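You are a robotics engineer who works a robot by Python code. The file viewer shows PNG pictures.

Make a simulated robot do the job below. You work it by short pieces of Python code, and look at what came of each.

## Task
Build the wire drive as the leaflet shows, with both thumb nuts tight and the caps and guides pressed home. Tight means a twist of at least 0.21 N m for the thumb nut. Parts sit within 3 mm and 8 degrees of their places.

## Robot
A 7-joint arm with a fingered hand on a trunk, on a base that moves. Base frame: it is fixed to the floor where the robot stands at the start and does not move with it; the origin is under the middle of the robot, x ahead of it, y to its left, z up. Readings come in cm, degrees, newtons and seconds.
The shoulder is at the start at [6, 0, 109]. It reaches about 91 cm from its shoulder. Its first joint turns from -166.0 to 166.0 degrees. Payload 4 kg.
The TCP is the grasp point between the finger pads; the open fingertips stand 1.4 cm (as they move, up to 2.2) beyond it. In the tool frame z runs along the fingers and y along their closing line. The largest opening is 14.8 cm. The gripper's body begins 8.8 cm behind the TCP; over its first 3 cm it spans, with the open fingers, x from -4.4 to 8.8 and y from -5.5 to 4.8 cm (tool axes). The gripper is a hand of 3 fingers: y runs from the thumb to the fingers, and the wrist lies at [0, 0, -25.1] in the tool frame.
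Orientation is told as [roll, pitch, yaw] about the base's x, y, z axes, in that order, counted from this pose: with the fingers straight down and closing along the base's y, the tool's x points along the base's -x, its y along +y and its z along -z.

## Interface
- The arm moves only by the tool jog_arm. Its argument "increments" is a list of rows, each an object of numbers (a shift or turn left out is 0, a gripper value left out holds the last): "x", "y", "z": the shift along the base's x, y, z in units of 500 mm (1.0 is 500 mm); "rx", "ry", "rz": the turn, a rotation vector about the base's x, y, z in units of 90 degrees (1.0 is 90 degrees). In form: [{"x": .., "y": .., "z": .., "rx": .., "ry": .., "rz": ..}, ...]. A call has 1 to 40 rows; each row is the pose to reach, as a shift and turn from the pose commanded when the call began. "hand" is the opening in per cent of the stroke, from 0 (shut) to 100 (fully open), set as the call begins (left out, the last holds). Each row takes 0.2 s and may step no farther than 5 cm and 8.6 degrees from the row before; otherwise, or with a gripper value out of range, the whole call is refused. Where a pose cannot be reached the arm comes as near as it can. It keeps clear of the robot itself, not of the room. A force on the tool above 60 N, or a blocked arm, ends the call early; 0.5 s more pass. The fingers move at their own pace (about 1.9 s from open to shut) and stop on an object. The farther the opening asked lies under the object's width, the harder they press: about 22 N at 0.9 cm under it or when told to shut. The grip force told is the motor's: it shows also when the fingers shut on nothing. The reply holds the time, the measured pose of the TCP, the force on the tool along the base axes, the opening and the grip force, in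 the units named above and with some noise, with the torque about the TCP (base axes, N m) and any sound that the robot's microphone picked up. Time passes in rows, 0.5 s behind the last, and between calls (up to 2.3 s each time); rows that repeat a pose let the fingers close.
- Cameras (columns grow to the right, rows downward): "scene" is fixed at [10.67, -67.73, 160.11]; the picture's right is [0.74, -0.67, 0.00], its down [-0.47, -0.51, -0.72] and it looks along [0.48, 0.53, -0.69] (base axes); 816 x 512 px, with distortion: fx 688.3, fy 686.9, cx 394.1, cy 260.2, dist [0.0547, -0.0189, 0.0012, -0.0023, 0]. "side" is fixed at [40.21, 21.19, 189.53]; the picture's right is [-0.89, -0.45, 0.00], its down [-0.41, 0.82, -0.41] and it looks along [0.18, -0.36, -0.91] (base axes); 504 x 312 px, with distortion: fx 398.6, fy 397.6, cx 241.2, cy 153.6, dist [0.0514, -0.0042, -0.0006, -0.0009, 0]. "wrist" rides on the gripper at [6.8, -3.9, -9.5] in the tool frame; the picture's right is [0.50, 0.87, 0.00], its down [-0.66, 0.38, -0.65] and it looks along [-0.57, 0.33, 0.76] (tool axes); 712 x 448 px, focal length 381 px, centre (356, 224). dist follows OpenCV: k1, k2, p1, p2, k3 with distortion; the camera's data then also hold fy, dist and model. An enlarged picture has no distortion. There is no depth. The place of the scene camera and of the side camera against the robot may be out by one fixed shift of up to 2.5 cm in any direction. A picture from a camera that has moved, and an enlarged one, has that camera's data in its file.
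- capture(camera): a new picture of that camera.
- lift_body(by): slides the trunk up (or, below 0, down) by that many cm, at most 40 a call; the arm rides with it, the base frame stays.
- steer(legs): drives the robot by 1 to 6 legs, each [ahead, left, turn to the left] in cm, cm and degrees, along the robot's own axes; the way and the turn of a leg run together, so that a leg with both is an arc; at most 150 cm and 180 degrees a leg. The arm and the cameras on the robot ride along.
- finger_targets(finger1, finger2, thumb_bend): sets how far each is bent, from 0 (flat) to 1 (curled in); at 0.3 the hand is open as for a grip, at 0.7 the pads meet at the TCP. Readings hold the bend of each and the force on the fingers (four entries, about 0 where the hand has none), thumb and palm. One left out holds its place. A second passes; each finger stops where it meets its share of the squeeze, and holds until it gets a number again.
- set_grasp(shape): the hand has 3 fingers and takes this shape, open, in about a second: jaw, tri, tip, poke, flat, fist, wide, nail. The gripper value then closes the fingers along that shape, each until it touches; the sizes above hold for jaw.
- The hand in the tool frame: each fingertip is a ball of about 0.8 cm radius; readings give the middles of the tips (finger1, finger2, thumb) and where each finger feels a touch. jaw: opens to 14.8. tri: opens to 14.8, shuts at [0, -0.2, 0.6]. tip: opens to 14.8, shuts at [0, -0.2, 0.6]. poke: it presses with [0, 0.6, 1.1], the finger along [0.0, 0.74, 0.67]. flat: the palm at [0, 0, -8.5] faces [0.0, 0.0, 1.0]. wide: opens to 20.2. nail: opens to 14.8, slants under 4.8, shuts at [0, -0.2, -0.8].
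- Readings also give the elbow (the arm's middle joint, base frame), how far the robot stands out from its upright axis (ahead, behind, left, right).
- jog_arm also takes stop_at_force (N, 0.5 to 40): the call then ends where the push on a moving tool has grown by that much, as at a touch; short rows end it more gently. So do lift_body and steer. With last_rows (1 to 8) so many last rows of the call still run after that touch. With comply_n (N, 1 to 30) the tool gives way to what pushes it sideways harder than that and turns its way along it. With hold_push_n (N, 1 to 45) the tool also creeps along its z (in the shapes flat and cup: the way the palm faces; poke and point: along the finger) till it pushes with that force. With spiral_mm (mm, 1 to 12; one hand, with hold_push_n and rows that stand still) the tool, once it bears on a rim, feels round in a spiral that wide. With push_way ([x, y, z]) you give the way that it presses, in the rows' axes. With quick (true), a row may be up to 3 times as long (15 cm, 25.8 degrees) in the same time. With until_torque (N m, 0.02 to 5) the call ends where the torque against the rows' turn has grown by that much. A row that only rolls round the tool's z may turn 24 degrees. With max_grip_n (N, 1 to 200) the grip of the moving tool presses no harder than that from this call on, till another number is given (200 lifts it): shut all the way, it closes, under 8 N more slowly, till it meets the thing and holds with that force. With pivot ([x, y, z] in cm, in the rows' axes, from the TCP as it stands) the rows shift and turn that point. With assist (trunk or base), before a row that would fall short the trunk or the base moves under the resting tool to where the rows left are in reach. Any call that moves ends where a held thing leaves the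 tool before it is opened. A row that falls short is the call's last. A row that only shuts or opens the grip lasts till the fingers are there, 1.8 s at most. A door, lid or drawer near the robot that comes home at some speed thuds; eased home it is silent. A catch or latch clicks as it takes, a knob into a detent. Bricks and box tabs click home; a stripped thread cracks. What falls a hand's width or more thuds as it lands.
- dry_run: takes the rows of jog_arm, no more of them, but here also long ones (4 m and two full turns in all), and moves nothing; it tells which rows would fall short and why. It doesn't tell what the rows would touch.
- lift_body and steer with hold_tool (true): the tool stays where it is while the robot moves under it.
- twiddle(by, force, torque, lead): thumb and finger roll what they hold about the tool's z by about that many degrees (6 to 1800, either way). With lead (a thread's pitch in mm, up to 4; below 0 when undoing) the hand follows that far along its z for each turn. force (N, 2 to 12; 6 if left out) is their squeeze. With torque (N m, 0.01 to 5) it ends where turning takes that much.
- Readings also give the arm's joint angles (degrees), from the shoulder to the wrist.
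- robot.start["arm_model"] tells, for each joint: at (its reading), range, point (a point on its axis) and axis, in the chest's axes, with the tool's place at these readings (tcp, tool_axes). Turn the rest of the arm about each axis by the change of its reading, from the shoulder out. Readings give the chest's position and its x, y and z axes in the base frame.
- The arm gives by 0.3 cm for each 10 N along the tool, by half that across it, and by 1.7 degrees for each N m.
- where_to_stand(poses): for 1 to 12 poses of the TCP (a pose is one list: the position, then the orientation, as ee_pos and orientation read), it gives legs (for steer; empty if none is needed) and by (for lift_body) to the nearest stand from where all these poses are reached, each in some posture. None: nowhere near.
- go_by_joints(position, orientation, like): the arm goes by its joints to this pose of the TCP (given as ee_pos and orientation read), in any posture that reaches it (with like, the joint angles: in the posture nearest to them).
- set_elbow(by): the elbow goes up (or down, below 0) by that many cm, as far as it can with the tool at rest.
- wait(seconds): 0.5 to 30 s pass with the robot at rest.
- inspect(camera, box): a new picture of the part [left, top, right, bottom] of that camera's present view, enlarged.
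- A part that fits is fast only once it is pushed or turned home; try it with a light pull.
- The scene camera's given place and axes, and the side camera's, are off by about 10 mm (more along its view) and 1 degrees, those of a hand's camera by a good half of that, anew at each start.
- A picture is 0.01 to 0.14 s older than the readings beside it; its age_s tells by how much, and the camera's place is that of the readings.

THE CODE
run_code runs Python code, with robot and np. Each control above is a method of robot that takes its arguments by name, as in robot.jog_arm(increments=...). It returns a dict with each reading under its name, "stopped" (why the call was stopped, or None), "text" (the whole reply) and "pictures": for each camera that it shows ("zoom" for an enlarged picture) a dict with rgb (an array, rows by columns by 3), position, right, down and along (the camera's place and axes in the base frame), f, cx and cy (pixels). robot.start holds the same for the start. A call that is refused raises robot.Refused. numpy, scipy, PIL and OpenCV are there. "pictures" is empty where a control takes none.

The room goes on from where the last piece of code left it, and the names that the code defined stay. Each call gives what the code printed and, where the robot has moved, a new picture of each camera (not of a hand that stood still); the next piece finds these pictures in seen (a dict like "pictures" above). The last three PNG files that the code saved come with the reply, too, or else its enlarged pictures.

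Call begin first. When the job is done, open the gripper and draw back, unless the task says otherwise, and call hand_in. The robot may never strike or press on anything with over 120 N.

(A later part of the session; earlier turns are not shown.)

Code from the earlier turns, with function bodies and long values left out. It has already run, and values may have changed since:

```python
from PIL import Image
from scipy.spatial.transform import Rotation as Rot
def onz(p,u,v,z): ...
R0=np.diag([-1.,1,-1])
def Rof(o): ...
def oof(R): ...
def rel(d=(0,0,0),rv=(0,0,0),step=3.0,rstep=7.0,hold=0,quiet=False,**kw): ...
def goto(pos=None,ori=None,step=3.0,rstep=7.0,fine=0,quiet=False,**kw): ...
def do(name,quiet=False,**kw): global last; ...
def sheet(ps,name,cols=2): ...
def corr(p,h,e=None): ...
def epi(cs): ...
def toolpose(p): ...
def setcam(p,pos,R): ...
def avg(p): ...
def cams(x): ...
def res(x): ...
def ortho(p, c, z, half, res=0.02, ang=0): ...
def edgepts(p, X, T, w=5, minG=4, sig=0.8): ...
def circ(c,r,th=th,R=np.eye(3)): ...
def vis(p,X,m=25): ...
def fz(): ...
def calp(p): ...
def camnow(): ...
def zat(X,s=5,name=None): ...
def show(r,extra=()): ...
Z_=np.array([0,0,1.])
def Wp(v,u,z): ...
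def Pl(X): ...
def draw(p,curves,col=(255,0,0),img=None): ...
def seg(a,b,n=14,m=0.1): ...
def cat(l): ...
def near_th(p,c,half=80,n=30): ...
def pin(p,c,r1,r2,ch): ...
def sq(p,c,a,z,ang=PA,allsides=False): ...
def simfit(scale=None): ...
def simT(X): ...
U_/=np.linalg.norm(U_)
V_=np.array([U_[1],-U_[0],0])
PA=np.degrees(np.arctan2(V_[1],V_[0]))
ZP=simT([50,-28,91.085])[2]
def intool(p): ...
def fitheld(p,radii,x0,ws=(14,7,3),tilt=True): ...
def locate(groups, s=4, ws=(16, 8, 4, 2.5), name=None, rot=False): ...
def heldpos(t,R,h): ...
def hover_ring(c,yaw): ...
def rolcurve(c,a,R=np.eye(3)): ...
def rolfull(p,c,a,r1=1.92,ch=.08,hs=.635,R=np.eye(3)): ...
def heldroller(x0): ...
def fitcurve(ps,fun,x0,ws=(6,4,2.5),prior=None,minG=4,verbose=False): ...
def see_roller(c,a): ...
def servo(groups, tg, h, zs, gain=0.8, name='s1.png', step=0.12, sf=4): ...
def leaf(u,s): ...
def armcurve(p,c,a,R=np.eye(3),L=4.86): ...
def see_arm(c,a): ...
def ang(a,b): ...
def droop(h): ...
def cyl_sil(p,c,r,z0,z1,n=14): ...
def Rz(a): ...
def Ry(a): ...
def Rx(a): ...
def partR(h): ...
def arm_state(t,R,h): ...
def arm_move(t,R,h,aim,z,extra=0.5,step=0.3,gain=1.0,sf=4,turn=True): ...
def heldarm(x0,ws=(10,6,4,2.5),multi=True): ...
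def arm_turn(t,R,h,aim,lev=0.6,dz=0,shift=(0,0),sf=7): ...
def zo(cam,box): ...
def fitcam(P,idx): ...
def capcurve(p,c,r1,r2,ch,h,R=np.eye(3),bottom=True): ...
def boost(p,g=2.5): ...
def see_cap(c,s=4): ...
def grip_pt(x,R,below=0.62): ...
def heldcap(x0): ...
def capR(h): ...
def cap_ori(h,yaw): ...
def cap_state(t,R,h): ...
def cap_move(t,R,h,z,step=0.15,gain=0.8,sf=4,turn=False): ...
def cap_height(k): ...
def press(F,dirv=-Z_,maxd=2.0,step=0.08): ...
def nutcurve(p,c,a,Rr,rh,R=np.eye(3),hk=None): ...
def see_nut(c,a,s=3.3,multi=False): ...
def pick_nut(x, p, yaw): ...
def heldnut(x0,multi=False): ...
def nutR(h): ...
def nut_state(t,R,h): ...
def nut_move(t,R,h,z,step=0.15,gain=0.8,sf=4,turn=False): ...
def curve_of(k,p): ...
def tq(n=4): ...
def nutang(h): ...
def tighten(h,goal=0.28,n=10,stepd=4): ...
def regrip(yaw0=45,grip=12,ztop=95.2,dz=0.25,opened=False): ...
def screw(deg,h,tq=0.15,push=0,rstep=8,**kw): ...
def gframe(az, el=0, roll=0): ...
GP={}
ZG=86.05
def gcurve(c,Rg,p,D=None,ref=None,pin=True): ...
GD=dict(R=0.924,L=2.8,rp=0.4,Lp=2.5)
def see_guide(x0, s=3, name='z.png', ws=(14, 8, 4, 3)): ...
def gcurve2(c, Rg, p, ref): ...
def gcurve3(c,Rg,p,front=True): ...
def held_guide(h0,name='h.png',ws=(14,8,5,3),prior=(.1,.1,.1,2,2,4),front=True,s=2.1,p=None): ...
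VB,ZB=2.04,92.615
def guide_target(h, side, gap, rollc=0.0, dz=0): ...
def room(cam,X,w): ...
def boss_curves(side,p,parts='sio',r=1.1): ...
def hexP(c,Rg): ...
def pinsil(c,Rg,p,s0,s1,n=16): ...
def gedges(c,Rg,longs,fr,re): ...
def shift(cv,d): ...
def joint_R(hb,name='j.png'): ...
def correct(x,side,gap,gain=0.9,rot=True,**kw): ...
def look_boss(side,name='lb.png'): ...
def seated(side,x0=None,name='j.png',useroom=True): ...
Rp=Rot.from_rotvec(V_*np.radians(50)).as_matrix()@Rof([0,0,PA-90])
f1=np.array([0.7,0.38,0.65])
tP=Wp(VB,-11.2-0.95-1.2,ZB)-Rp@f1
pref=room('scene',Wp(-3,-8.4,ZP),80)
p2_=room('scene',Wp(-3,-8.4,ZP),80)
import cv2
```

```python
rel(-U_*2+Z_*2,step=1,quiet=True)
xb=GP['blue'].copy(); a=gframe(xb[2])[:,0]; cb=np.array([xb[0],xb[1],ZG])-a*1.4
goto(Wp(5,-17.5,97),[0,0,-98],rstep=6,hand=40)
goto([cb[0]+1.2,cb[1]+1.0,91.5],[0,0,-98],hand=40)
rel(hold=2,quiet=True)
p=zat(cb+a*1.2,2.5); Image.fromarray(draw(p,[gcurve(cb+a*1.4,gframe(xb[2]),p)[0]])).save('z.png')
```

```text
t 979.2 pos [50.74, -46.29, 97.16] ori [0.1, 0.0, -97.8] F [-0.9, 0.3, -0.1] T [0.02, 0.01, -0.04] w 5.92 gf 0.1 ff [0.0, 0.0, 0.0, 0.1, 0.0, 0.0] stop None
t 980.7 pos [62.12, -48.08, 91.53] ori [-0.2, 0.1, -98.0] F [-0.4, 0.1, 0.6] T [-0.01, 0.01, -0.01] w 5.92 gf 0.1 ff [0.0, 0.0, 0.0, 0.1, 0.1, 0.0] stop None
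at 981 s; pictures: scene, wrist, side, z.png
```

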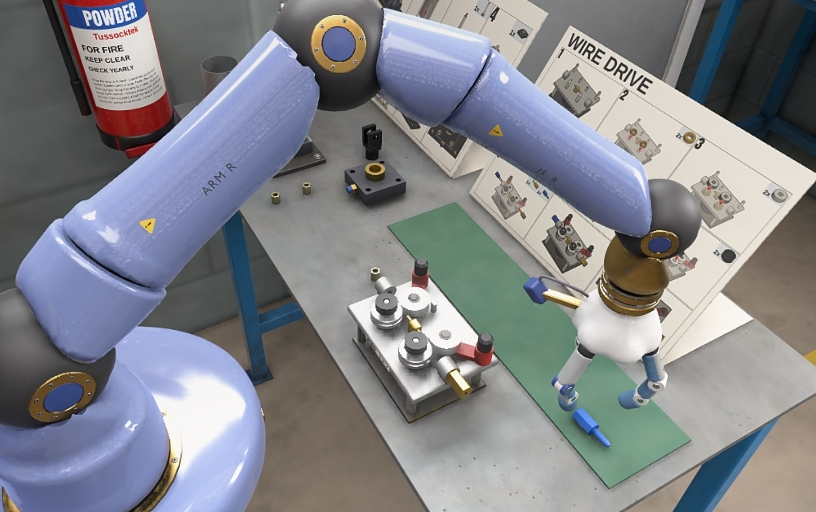

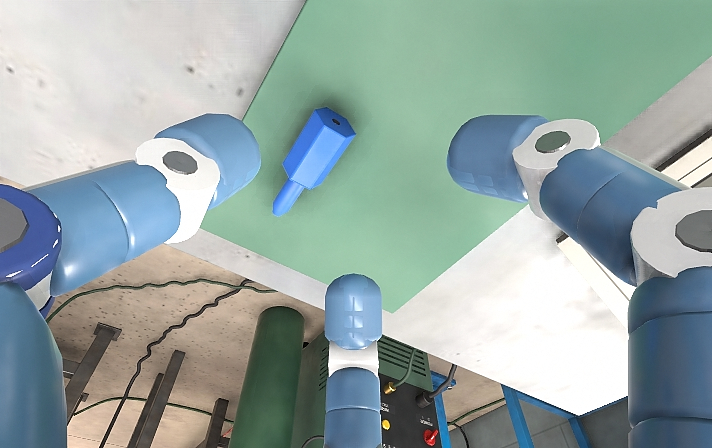

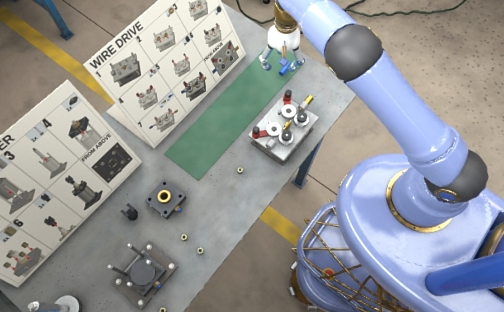

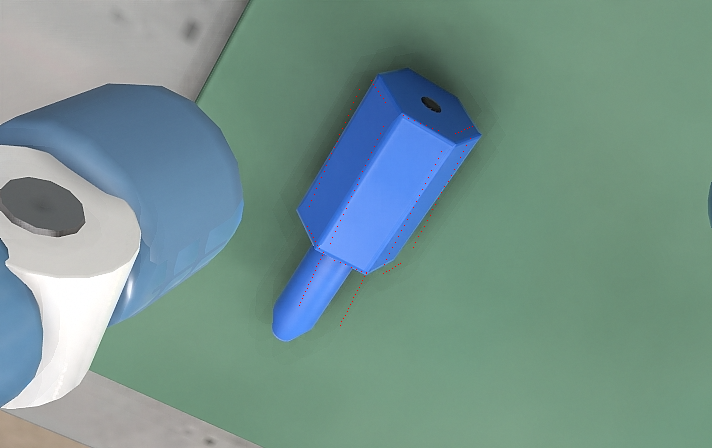

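```python
f=(onz(p,314,247,86.85)+onz(p,366,273,86.85))/2; r_=(onz(p,402,114,86.85)+onz(p,456,145,86.85))/2
az=np.degrees(np.arctan2(*(f-r_)[1::-1])); print(f,r_,az)
xg,p=see_guide([f[0],f[1],az])
rel(hold=3,hand=22,max_grip_n=6,quiet=True)
for i in range(3): r=do('finger_targets',finger1=0.695,finger2=0.695,thumb_bend=0.565,quiet=True)
print(r['fingertips'],r['bend'])
Ru=Rof([0,0,xg[2]])@R0; tg=np.array([xg[0],xg[1],ZG])-Ru@np.array([1.42,-1.28,0])
goto([tg[0],tg[1],88.6],[0,0,xg[2]],step=0.6)
rel(hold=2,quiet=True)
xg,p=see_guide(xg)
```

```text
[ 60.639 -50.343  86.85 ] [ 61.159 -47.656  86.85 ] -100.95361669473996
guide [  60.656  -50.392 -100.284] 0.22 115 in tool [ 2.564 -1.07  -5.428] az rel -92.38439327742499
[[0.99, 0.51, 0.57], [-0.87, 0.54, 0.56], [-0.03, -3.36, 0.56]] [0.69, 0.69, 0.55]
t 988.1 pos [62.02, -49.25, 88.44] ori [-0.1, 0.2, -100.1] F [-1.0, -0.1, 1.3] T [-0.02, 0.0, -0.01] w 2.46 gf 0.1 ff [0.0, 0.1, 0.1, 0.0, 0.0, 0.1] stop None
guide [  60.552  -50.389 -100.295] 0.34 98 in tool [ 1.411 -1.253 -2.417] az rel -90.19568328722505
at 989 s; pictures: scene, wrist, side, z.png
```

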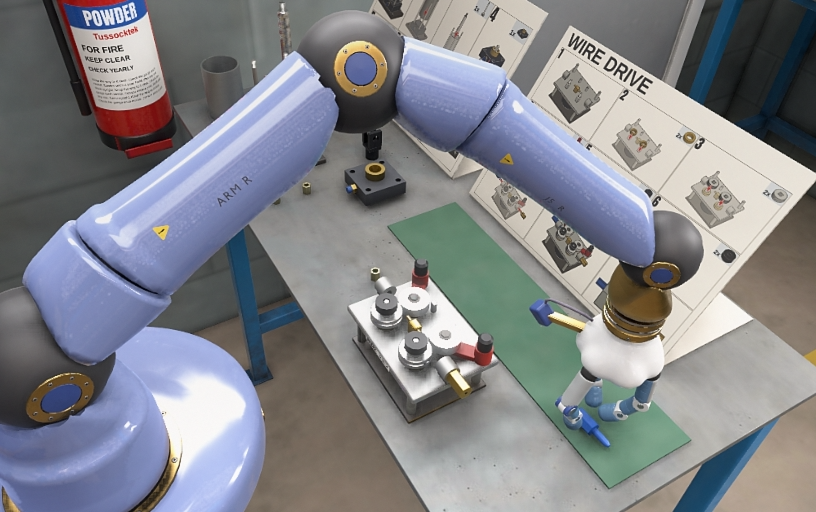

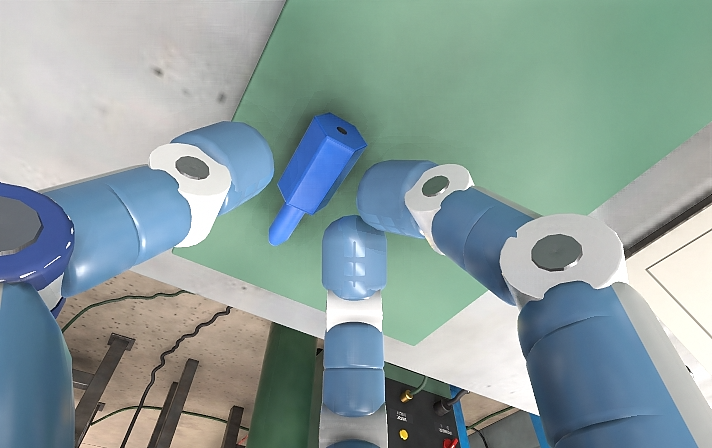

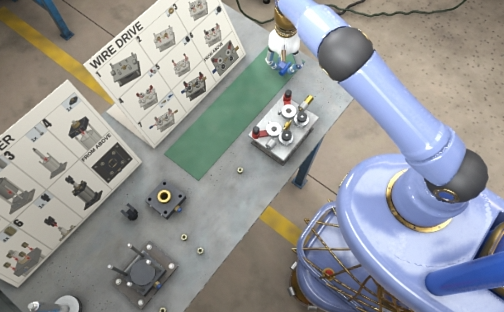

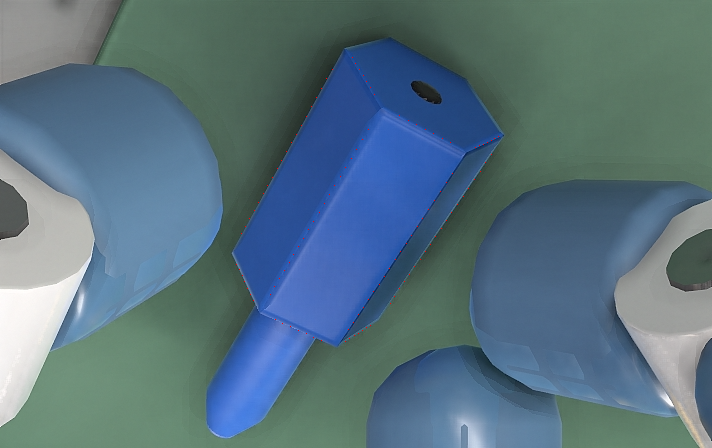

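```python
Rt=p['R']@R0
rel(Rt@np.array([-0.08,0.0,0])+np.array([0,0,87.05-p['t'][2]]),step=0.1,hold=2,stop_at_force=3.5)
xg,p=see_guide(xg)
```

```text
t 992.3 pos [62.16, -49.09, 87.11] ori [-0.1, 0.1, -100.1] F [-0.47, -0.1, -0.28] T [0.0, 0.02, -0.02] w 2.46 gf 0.2 ff [0.0, 0.1, 0.0, 0.1, 0.0, 0.1] stop None
guide [  60.635  -50.456 -100.153] 0.19 115 in tool [ 1.551 -1.286 -1.134] az rel -90.0997580187577
at 992 s; pictures: scene, wrist, side, z.png
```

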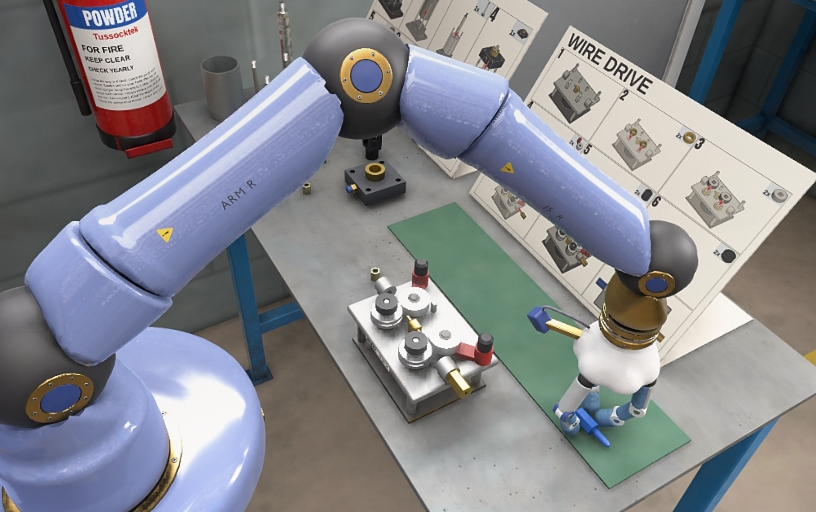

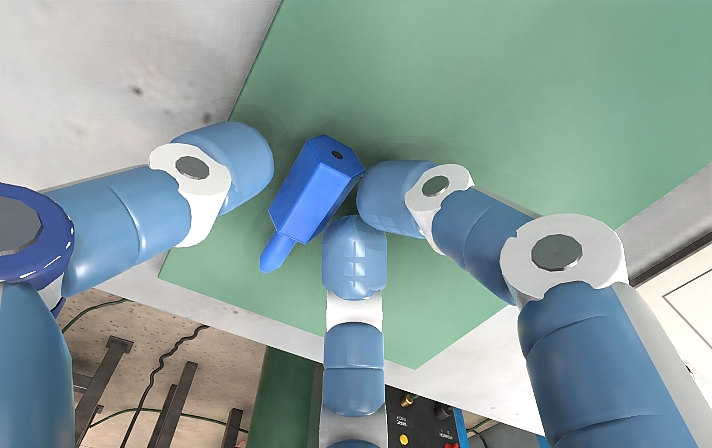

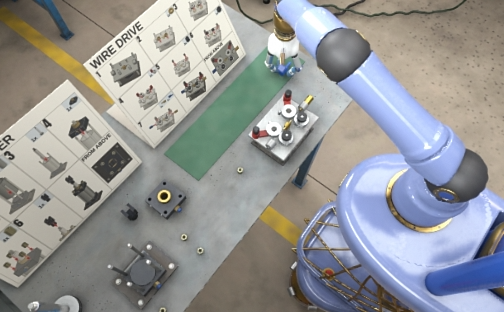

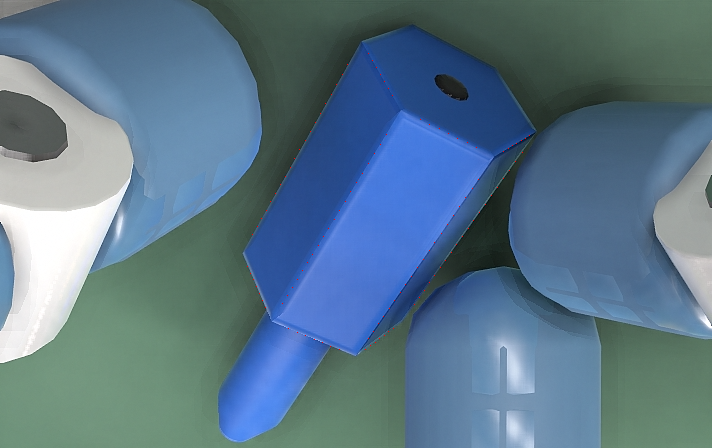

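```python
rel(Rt@np.array([0.04,-0.15,0])+np.array([0,0,-0.17]),step=0.04,hold=3,stop_at_force=3.5)
for b in (0.575,0.585,0.595,0.605,0.615):
    r=do('finger_targets',thumb_bend=b); print(r['fingertips'],r['bend'])
    if r['ft_force'][2]>3: break
p=zat(p['t']+Rt@np.array([1.0,-1.0,-0.9]),2.4,'z2.png')
```

```text
t 994.3 pos [62.02, -49.0, 87.03] ori [-0.1, 0.1, -100.1] F [0.03, -0.12, -0.31] T [-0.03, 0.02, 0.0] w 2.46 gf 0.1 ff [0.1, 0.0, 0.0, 0.1, 0.0, 0.0] stop None
t 995.2 pos [62.02, -49.0, 87.04] ori [-0.1, 0.1, -100.1] F [0.06, 0.03, 0.09] T [-0.03, 0.01, -0.01] w 2.32 gf 0.1 ff [0.0, 0.0, 0.0, 0.0, 0.0, 0.0] stop None
[[0.99, 0.51, 0.57], [-0.87, 0.54, 0.56], [0.02, -3.28, 0.56]] [0.69, 0.69, 0.56]
t 996.1 pos [62.02, -49.0, 87.03] ori [-0.1, 0.1, -100.1] F [0.09, 0.01, -0.12] T [-0.02, 0.0, -0.02] w 2.13 gf 0.1 ff [0.0, 0.1, 0.1, 0.0, 0.0, 0.1] stop None
[[0.99, 0.51, 0.57], [-0.87, 0.54, 0.56], [-0.04, -2.99, 0.56]] [0.69, 0.69, 0.57]
t 997.0 pos [62.02, -49.0, 87.03] ori [-0.1, 0.1, -100.1] F [0.19, 0.25, -0.07] T [0.0, 0.01, -0.01] w 1.91 gf 0.0 ff [0.0, 0.1, 0.1, 0.0, 0.0, 0.1] stop None
[[0.99, 0.51, 0.57], [-0.87, 0.54, 0.56], [0.0, -2.82, 0.53]] [0.69, 0.69, 0.58]
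t 998.3 pos [61.98, -48.99, 86.98] ori [-0.2, 0.1, -100.1] F [-0.29, 0.16, 1.02] T [0.0, 0.01, -0.02] w 1.74 gf 1.3 ff [0.5, 0.3, 0.1, 0.0, 2.2, 0.1] stop None
   >> touch: [[0.82, -0.13, 0.91], [-0.85, -0.09, 0.94], [0.04, -1.97, 0.83]]
[[0.92, 0.53, 0.59], [-0.87, 0.54, 0.56], [-0.05, -2.63, 0.72]] [0.69, 0.69, 0.61]
t 999.2 pos [61.99, -48.99, 87.01] ori [-0.1, 0.1, -100.1] F [-0.52, -0.22, 1.17] T [-0.02, 0.01, 0.01] w 1.61 gf 3.9 ff [1.9, 1.7, 0.1, 0.1, 3.5, 0.0] stop None
   >> touch: [[0.87, -0.17, 0.85], [-0.81, -0.1, 0.89], [0.01, -2.0, 0.9]]
[[0.97, 0.48, 0.56], [-0.77, 0.49, 0.6], [-0.06, -2.45, 0.64]] [0.69, 0.69, 0.61]
at 999 s; pictures: scene, wrist, side, z2.png
```

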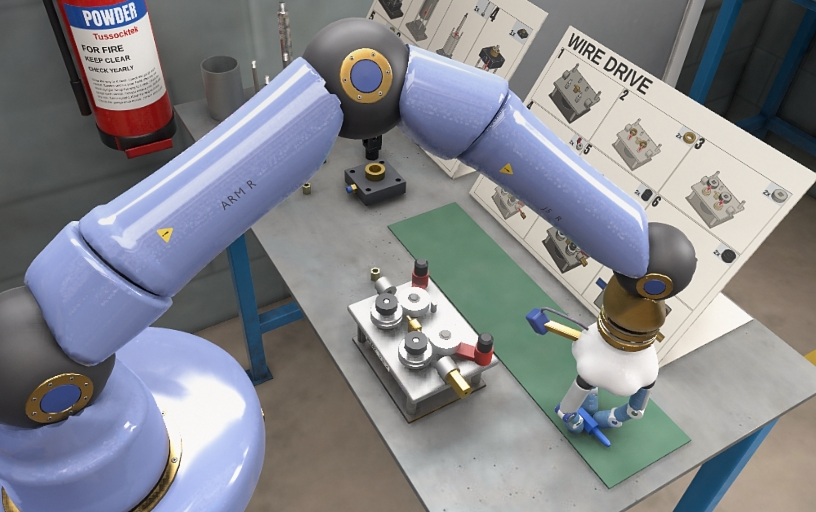

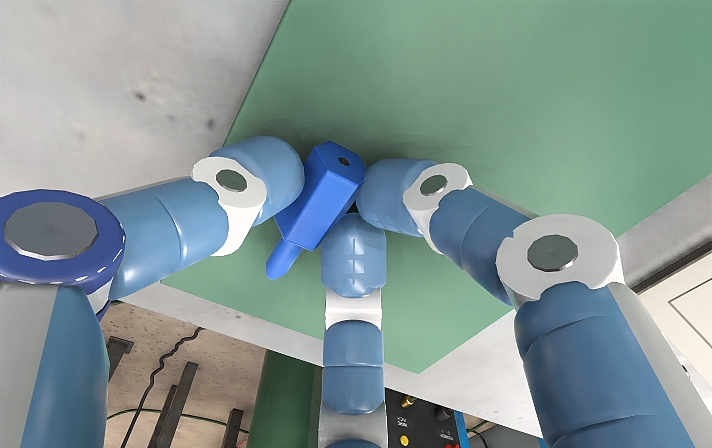

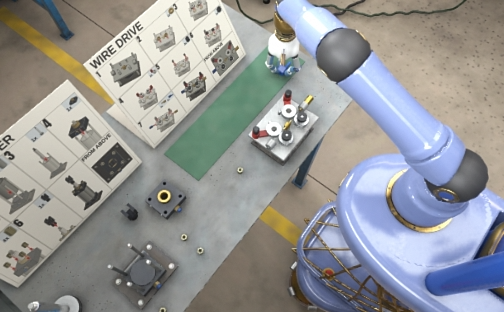

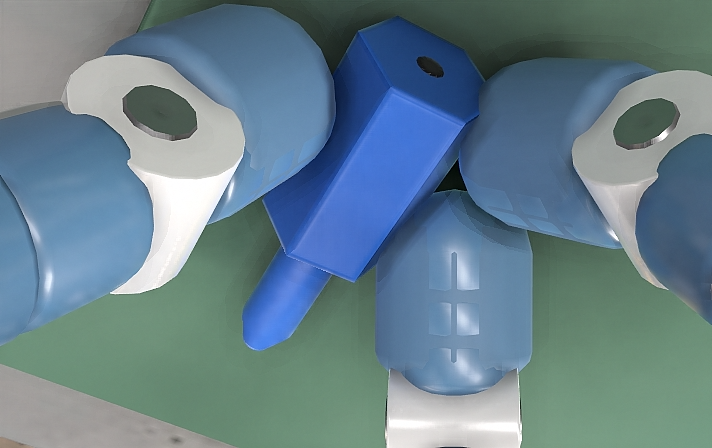

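```python
r=do('finger_targets',finger1=0.698,finger2=0.698,thumb_bend=0.625); print(r['fingertips'],r['bend'])
hg=held_guide([1.5,-1.03,-0.95,0,0,0],name='h0.png',ws=(16,10,6,3),front=False,s=2.3)
r=rel((0,0,0.8),step=0.15,hold=3); print(r['fingertips'],r['bend'])
hg=held_guide(hg,ws=(16,10,6,3),front=False,s=2.3)
r=do('wait',seconds=5)
hg=held_guide(hg,ws=(10,6,3),front=False,s=2.3)
```

```text
t 1000.5 pos [62.04, -48.98, 87.0] ori [-0.1, 0.1, -100.1] F [-0.32, 0.08, 1.81] T [-0.02, 0.0, 0.0] w 1.62 gf 2.7 ff [1.5, 1.6, 0.0, 0.1, 1.8, 0.0] stop None
   >> touch: [[0.91, -0.07, 0.94], [-0.85, -0.1, 0.89], [-0.05, -1.89, 0.91]]
[[0.97, 0.48, 0.56], [-0.95, 0.51, 0.6], [-0.06, -2.45, 0.64]] [0.69, 0.69, 0.61]
held [ 1.582 -0.974 -0.973  0.221  0.463 -0.121] 0.16 137 tip [ 4.082 -0.964 -0.952]
t 1002.4 pos [61.99, -48.93, 87.79] ori [-0.1, 0.1, -100.1] F [-0.21, -0.09, 0.16] T [0.01, 0.01, 0.0] w 1.44 gf 4.1 ff [1.9, 1.7, 0.0, 0.0, 3.3, 0.0] stop None
   >> touch: [[0.9, -0.03, 1.02], [-0.83, -0.01, 0.95], [-0.02, -1.7, 0.86]]
[[0.94, 0.54, 0.73], [-0.8, 0.58, 0.66], [0.01, -2.21, 0.56]] [0.68, 0.68, 0.62]
held [ 1.547 -0.825 -1.132  1.782 -0.924 -2.343] 0.22 134 tip [ 4.046 -0.747 -1.173]
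t 1007.4 pos [62.0, -48.93, 87.78] ori [-0.1, 0.1, -100.1] F [0.0, -0.06, -0.08] T [0.01, -0.01, -0.02] w 1.44 gf 3.2 ff [1.8, 1.8, 0.0, 0.1, 3.5, 0.1] stop None
   >> touch: [[0.84, -0.02, 1.06], [-0.85, -0.05, 0.97], [0.04, -1.62, 0.93]]
held [ 1.544 -0.826 -1.131  1.78  -1.016 -2.323] 0.22 136 tip [ 4.043 -0.748 -1.175]
at 1007 s; pictures: scene, wrist, side, h0.png, h.png
```

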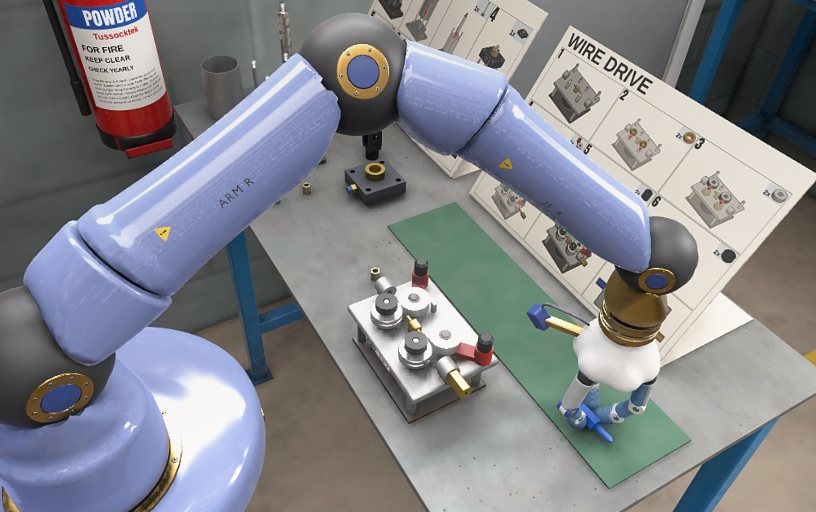

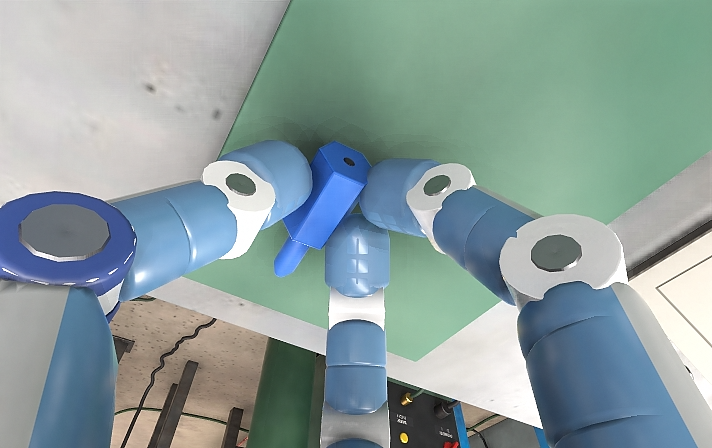

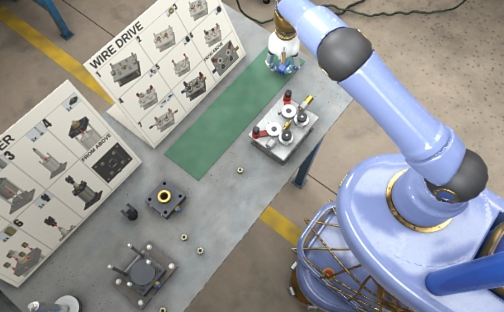

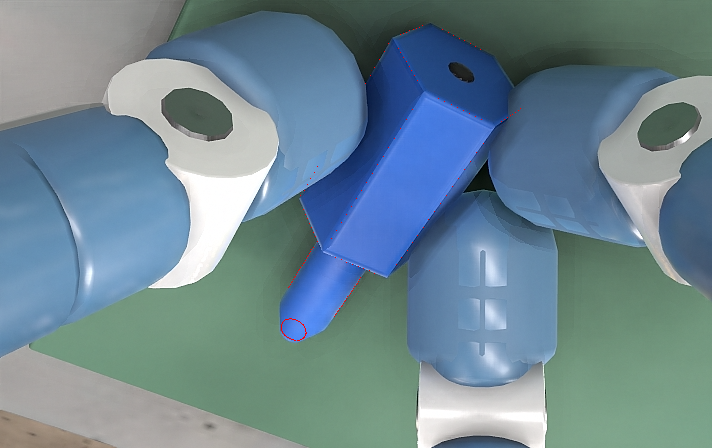

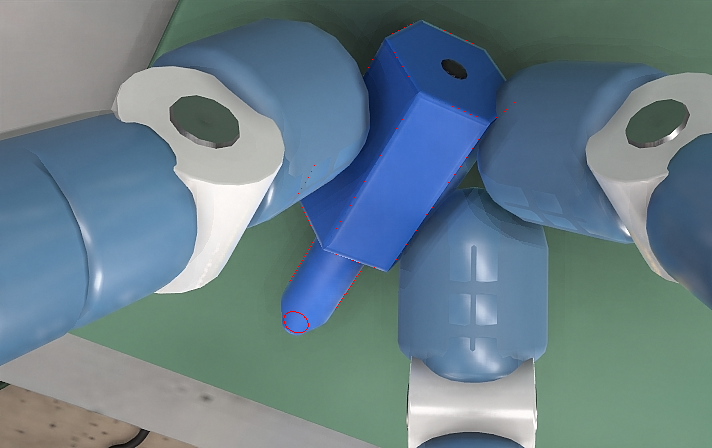

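```python
tt,oo=guide_target(hg,1,5.5,rollc=0); print(tt,oo,Pl(tt))
rel((0,0,2.5),step=0.5,quiet=True)
for P in (Wp(17.2,-8,90.5),Wp(17.2,15.5,90.5),Wp(15,15.5,93.8)):
    r=goto(P,oo,step=1.3)
    if r['stopped']: break
else:
    r=goto(tt,oo,step=1.0)
hg=held_guide(hg,ws=(10,6,3),front=False,s=2.3)
```

```text
[ 55.529 -13.763  93.753] [   2.354   -0.943 -104.085] [ 2.868 15.438 93.753]
t 1010.8 pos [64.6, -39.42, 90.62] ori [2.4, -1.2, -103.9] F [0.2, 0.0, -0.5] T [0.0, 0.01, 0.03] w 1.43 gf 3.3 ff [2.0, 1.6, 0.0, 0.0, 3.4, 0.1] stop None
   >> touch: [[0.87, -0.1, 1.0], [-0.84, 0.03, 0.97], [-0.03, -1.72, 0.97]]
t 1015.1 pos [69.63, -16.91, 90.55] ori [2.6, -0.9, -104.6] F [0.7, 0.0, 0.0] T [-0.01, 0.02, 0.0] w 1.42 gf 3.4 ff [1.8, 1.7, 0.0, 0.0, 3.2, 0.1] stop None
   >> touch: [[0.87, -0.01, 1.03], [-0.79, 0.0, 1.0], [0.03, -1.64, 0.92]]
t 1016.3 pos [67.34, -16.24, 93.82] ori [2.0, -0.8, -103.7] F [0.1, -0.2, -0.4] T [-0.01, 0.02, 0.0] w 1.42 gf 3.3 ff [1.8, 1.6, 0.1, 0.0, 3.3, 0.0] stop None
   >> touch: [[0.92, -0.04, 0.98], [-0.8, 0.03, 0.95], [-0.01, -1.72, 0.91]]
t 1019.3 pos [55.35, -13.74, 93.69] ori [2.3, -0.8, -104.3] F [-0.3, 0.5, -0.1] T [-0.02, -0.01, -0.01] w 1.4 gf 3.0 ff [1.7, 1.4, 0.0, 0.0, 3.1, 0.0] stop None
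   >> touch: [[0.83, -0.06, 0.95], [-0.85, 0.07, 1.02], [0.0, -1.7, 0.87]]
held [ 1.562 -0.825 -1.205  1.832 -0.913 -2.237] 0.21 133 tip [ 4.061 -0.745 -1.244]
at 1019 s; pictures: scene, wrist, side, h.png
```

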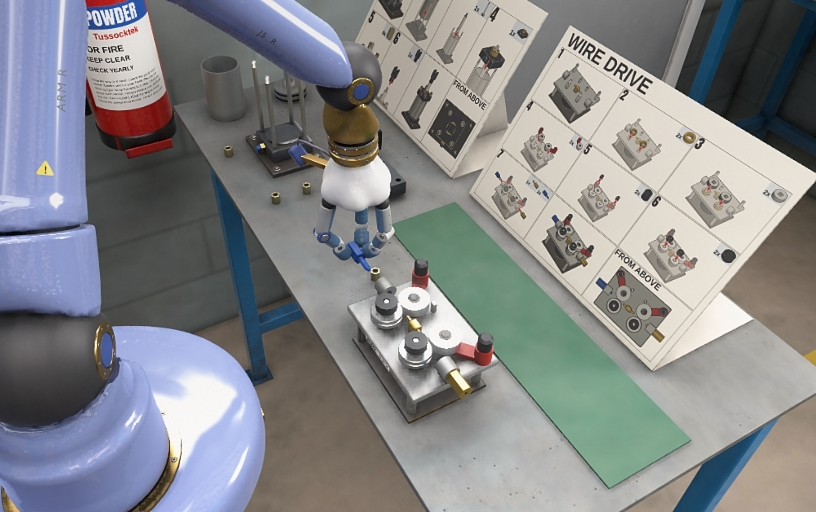

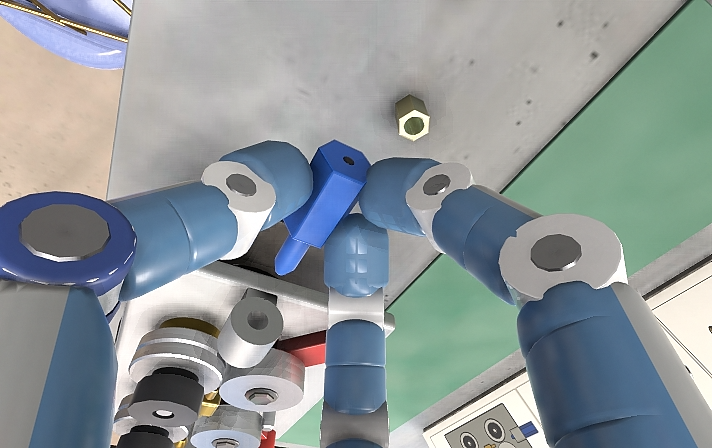

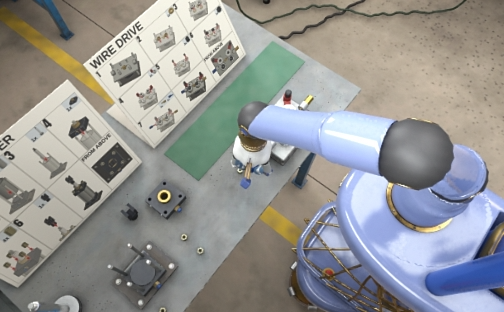

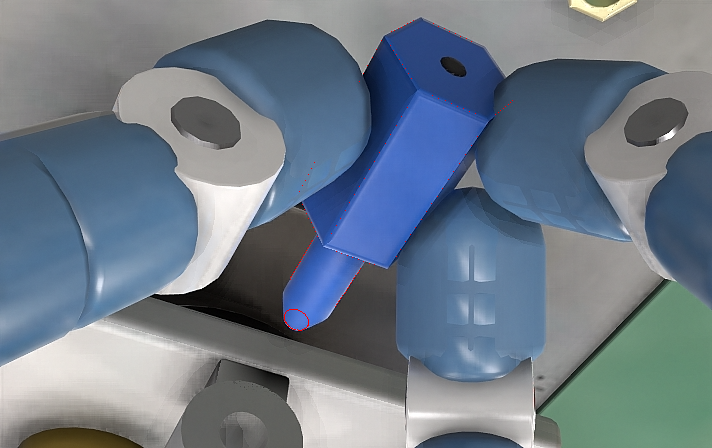

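```python
tt,oo=guide_target(hg,1,3.3,rollc=0)
goto(tt,oo,step=0.3,stop_at_force=4); rel(hold=2,quiet=True)
FB=np.c_[V_,Z_,U_]
def joint_L(hb,name='j.png',bore=True):
    pw=zat(Wp(VB-0.5,8.0,ZB),3.2); pw3=zat(heldpos(pw['t'],pw['R'],hb),2.3)
    ps=room('scene',Wp(VB,9.6,ZB),96)
    for p,k in zip((pw,pw3,ps),('wb','wg','s')): p['k']=k
    cw=heldpos(pw['t'],pw['R'],hb); Rg=pw['R']@R0@gframe(*hb[3:]); e=Rot.from_matrix(Rg).as_euler('ZYX',degrees=True)
    co=Wp(VB,8.4,ZB); ci=Wp(VB,6.4,ZB)
    cb=cat([boss_curves(1,pw,'sio'),curve_of('rnL',pw)]+([circ(co,0.43,np.radians(np.linspace(0,200,20)),FB)] if bore else []))
    sb=cat([boss_curves(1,ps,'sio'),circ(ci,0.43,np.radians(np.linspace(0,350,20)),FB)])
    gap=Pl(cw)[1]-8.4
    def fun(x,p):
        c,G=x[:3],gframe(*x[3:6]); k=p['k']
        if k=='wb': return shift(cb,x[6:9])
        if k=='wg': return shift(gcurve3(c,G,p,False),x[6:9])
        if k=='s': return shift(cat([sb]+gedges(c,G,[1,2,3],[0,1,2,3],[1,2])+pinsil(c,G,p,0.3,min(1.7,max(0.5,gap-1.0)))),p['right']*x[9]+p['down']*x[10])
    x0=np.r_[cw,e[0],-e[1],e[2],np.zeros(5)]; P=[pw,pw3,ps]
    x,er,n=fitcurve(P,fun,x0,ws=(14,10,6,4,2.5),prior=[.3]*3+[3,3,4]+[.2]*5)
    G=gframe(*x[3:6]); Ru=pw['R']@R0; h=np.r_[Ru.T@(x[:3]+x[6:9]-pw['t']),Rot.from_matrix(Ru.T@G).as_euler('ZYX',degrees=True)*[1,-1,1]]
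    print('shoulder',Pl(x[:3])-[VB,0,ZB],'tip',Pl(x[:3]+G[:,0]*GD['Lp'])-[VB,0,ZB],'az err',x[3]-PA+90,'el',x[4],'roll',x[5],'cam off',x[6:],er,n,'\nheld',h)
    ims=[draw(p,[fun(x,p)[0]]) for p in P]; ims=[np.array(Image.fromarray(i).resize((712,448))) for i in ims]
    sheet(ims,name); return x,h
xj,hj=joint_L(hg)
```

```text
t 1021.3 pos [55.12, -15.78, 93.78] ori [2.6, -1.0, -104.3] F [-0.6, 0.5, -0.5] T [0.02, -0.01, 0.01] w 1.4 gf 3.4 ff [1.7, 1.4, 0.1, 0.1, 3.1, 0.0] stop None
   >> touch: [[0.82, -0.1, 1.02], [-0.84, 0.03, 1.04], [0.02, -1.65, 0.89]]
shoulder [ 0.05  11.866 -0.055] tip [ 0.049  9.446 -0.066] az err -0.02848240578930472 el -0.267778155357777 roll 0.3310651195401953 cam off [ 0.031  0.037 -0.001  0.036  0.042] 0.22 432 
held [ 1.554 -0.823 -1.207  1.947 -1.358 -2.188]
at 1022 s; pictures: scene, wrist, side, j.png
```

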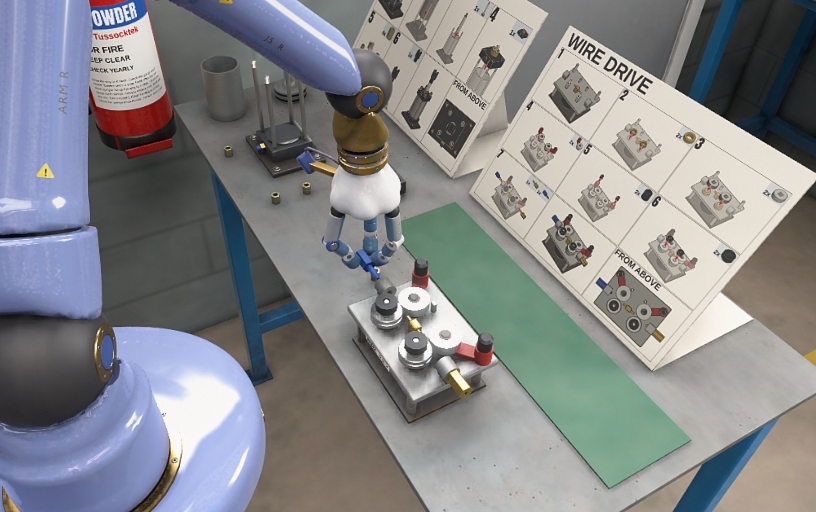

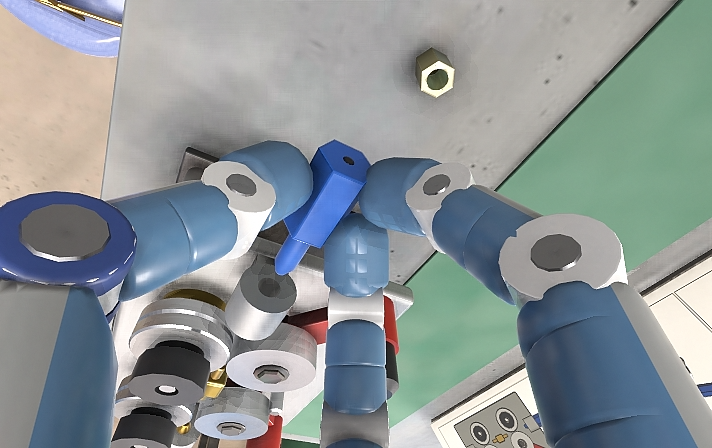

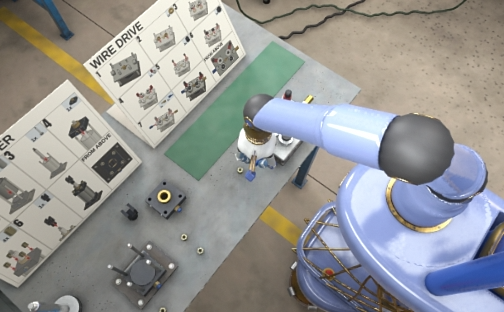

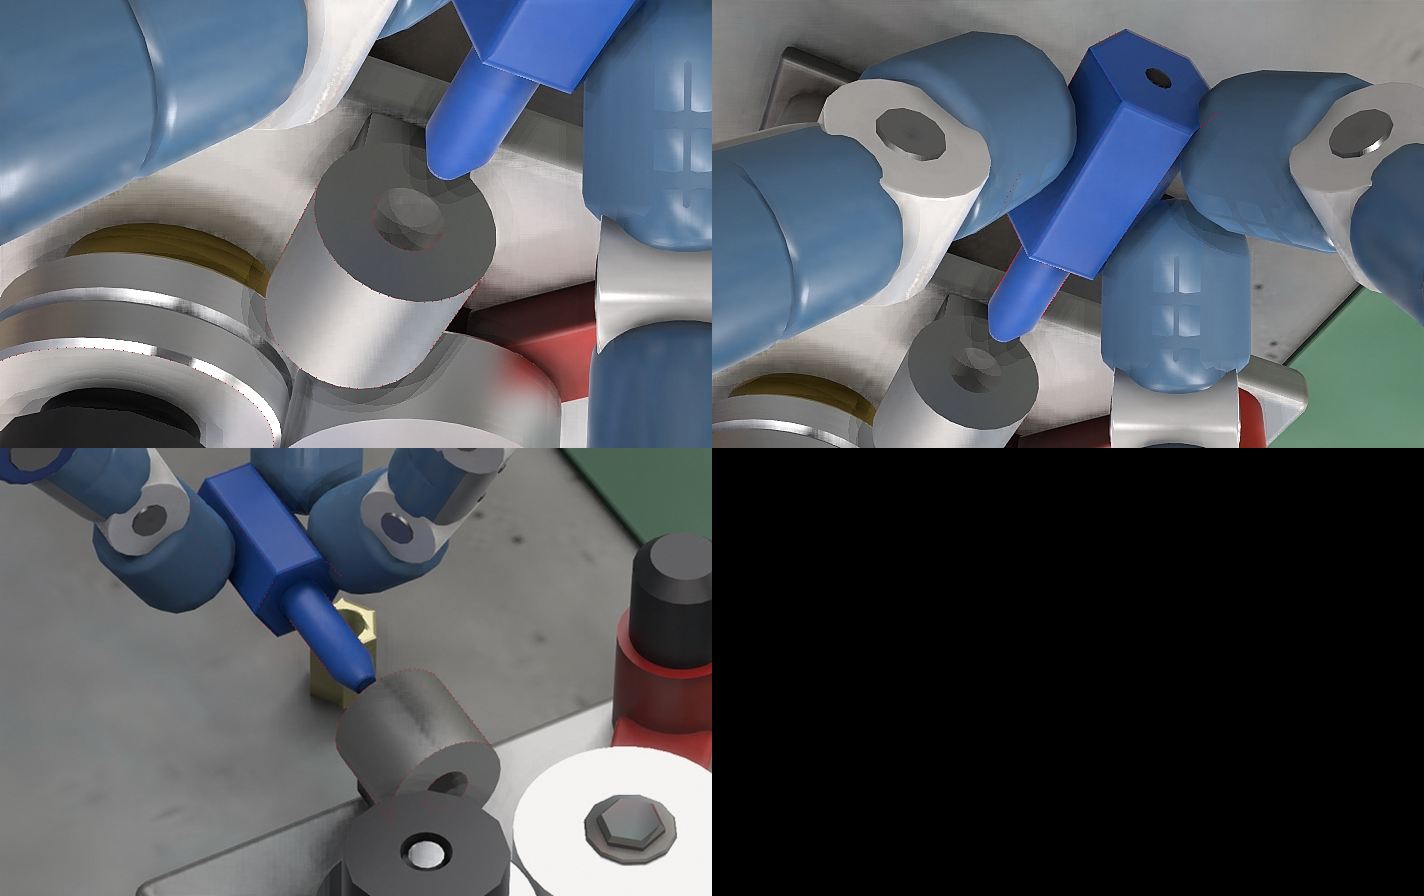

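```python
correct(xj,1,2.62,gain=0.8,rot=False,stop_at_force=3.5)
xj,hj=joint_L(hj,bore=False)
if np.hypot(*(Pl(xj[:3])-[VB,0,ZB])[[0,2]])>0.07:
    correct(xj,1,2.52,gain=0.7,rot=False,stop_at_force=3.5)
    xj,hj=joint_L(hj,bore=False)
```

```text
t 1024.8 pos [54.9, -16.6, 93.82] ori [2.6, -1.0, -104.3] F [0.09, -0.57, 0.03] T [0.03, -0.01, 0.03] w 1.4 gf 3.2 ff [1.7, 1.4, 0.0, 0.0, 3.1, 0.0] stop None
   >> touch: [[0.83, -0.09, 1.08], [-0.9, -0.01, 0.99], [-0.05, -1.71, 0.86]]
shoulder [ 0.04  11.013 -0.029] tip [ 0.037  8.593 -0.044] az err -0.07264424201068209 el -0.36735150026694413 roll 0.38921519395309356 cam off [-0.015  0.017  0.027  0.037  0.041] 0.21 420 
held [ 1.552 -0.826 -1.207  1.891 -1.441 -2.123]
at 1025 s; pictures: scene, wrist, side, j.png
```

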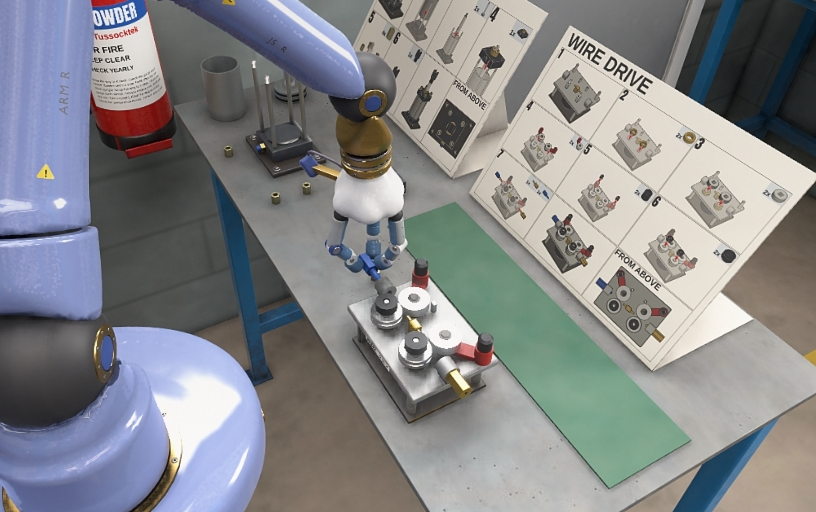

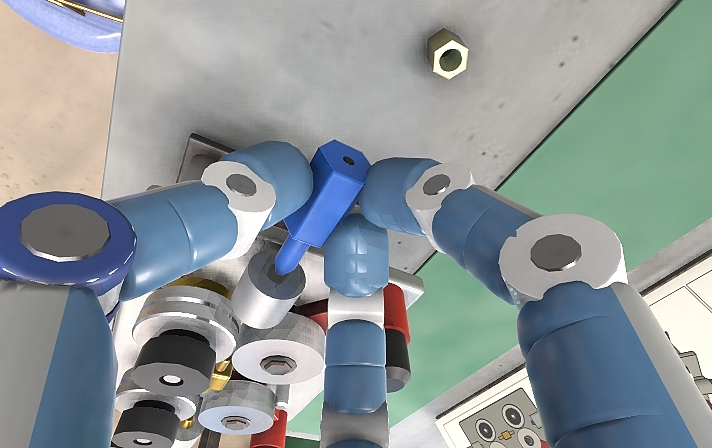

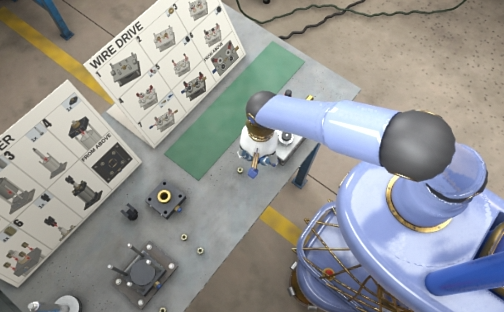

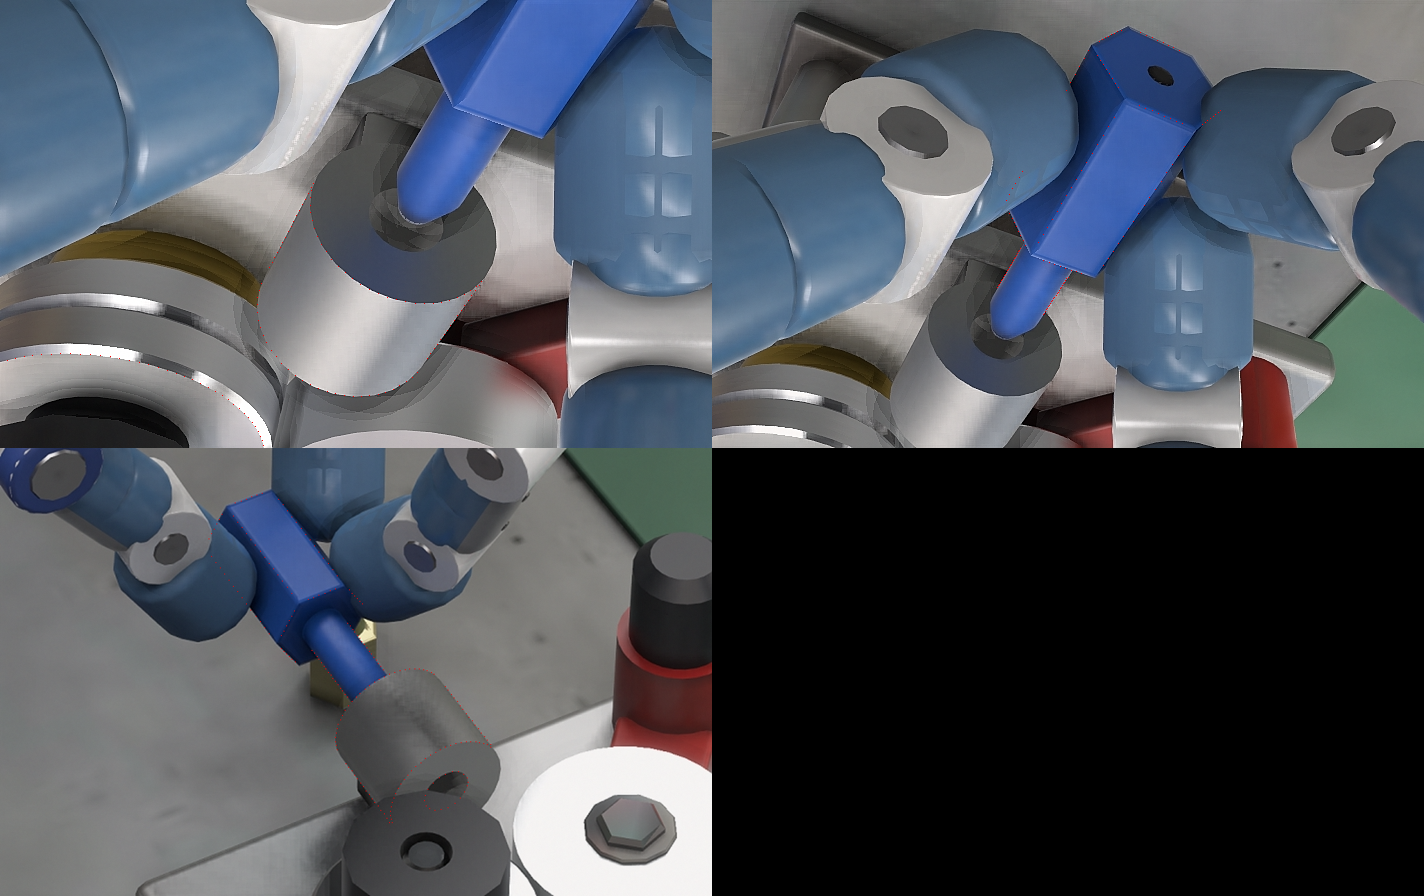

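```python
for i in range(2):
    r=rel(-U_*0.6-V_*0.01+Z_*0.015,step=0.07,hold=2,stop_at_force=3.0)
    if r['stopped']: break
xj,hj=joint_L(hj,bore=False)
```

```text
t 1027.2 pos [54.85, -17.07, 93.72] ori [2.6, -1.0, -104.3] F [-0.1, 0.0, 0.0] T [-0.01, -0.02, 0.02] w 1.4 gf 3.0 ff [1.6, 1.6, 0.0, 0.1, 3.3, 0.1] stop None
   >> touch: [[0.99, -0.04, 1.0], [-0.8, -0.02, 0.98], [-0.01, -1.73, 0.92]]
t 1029.6 pos [54.61, -17.86, 93.88] ori [2.6, -1.0, -104.3] F [-0.9, 0.1, -0.1] T [0.01, 0.0, 0.0] w 1.37 gf 3.1 ff [1.8, 1.5, 0.1, 0.0, 3.0, 0.0] stop None
   >> touch: [[0.86, -0.1, 1.03], [-0.81, 0.01, 0.99], [-0.01, -1.73, 0.9]]
shoulder [-0.031  9.798 -0.018] tip [-0.025  7.378 -0.01 ] az err 0.13647456139706549 el 0.18219291711735028 roll -0.33728840414836886 cam off [-0.013 -0.063  0.054  0.036  0.042] 0.19 409 
held [ 1.551 -0.828 -1.217  2.109 -0.933 -2.838]
at 1030 s; pictures: scene, wrist, side, j.png
```

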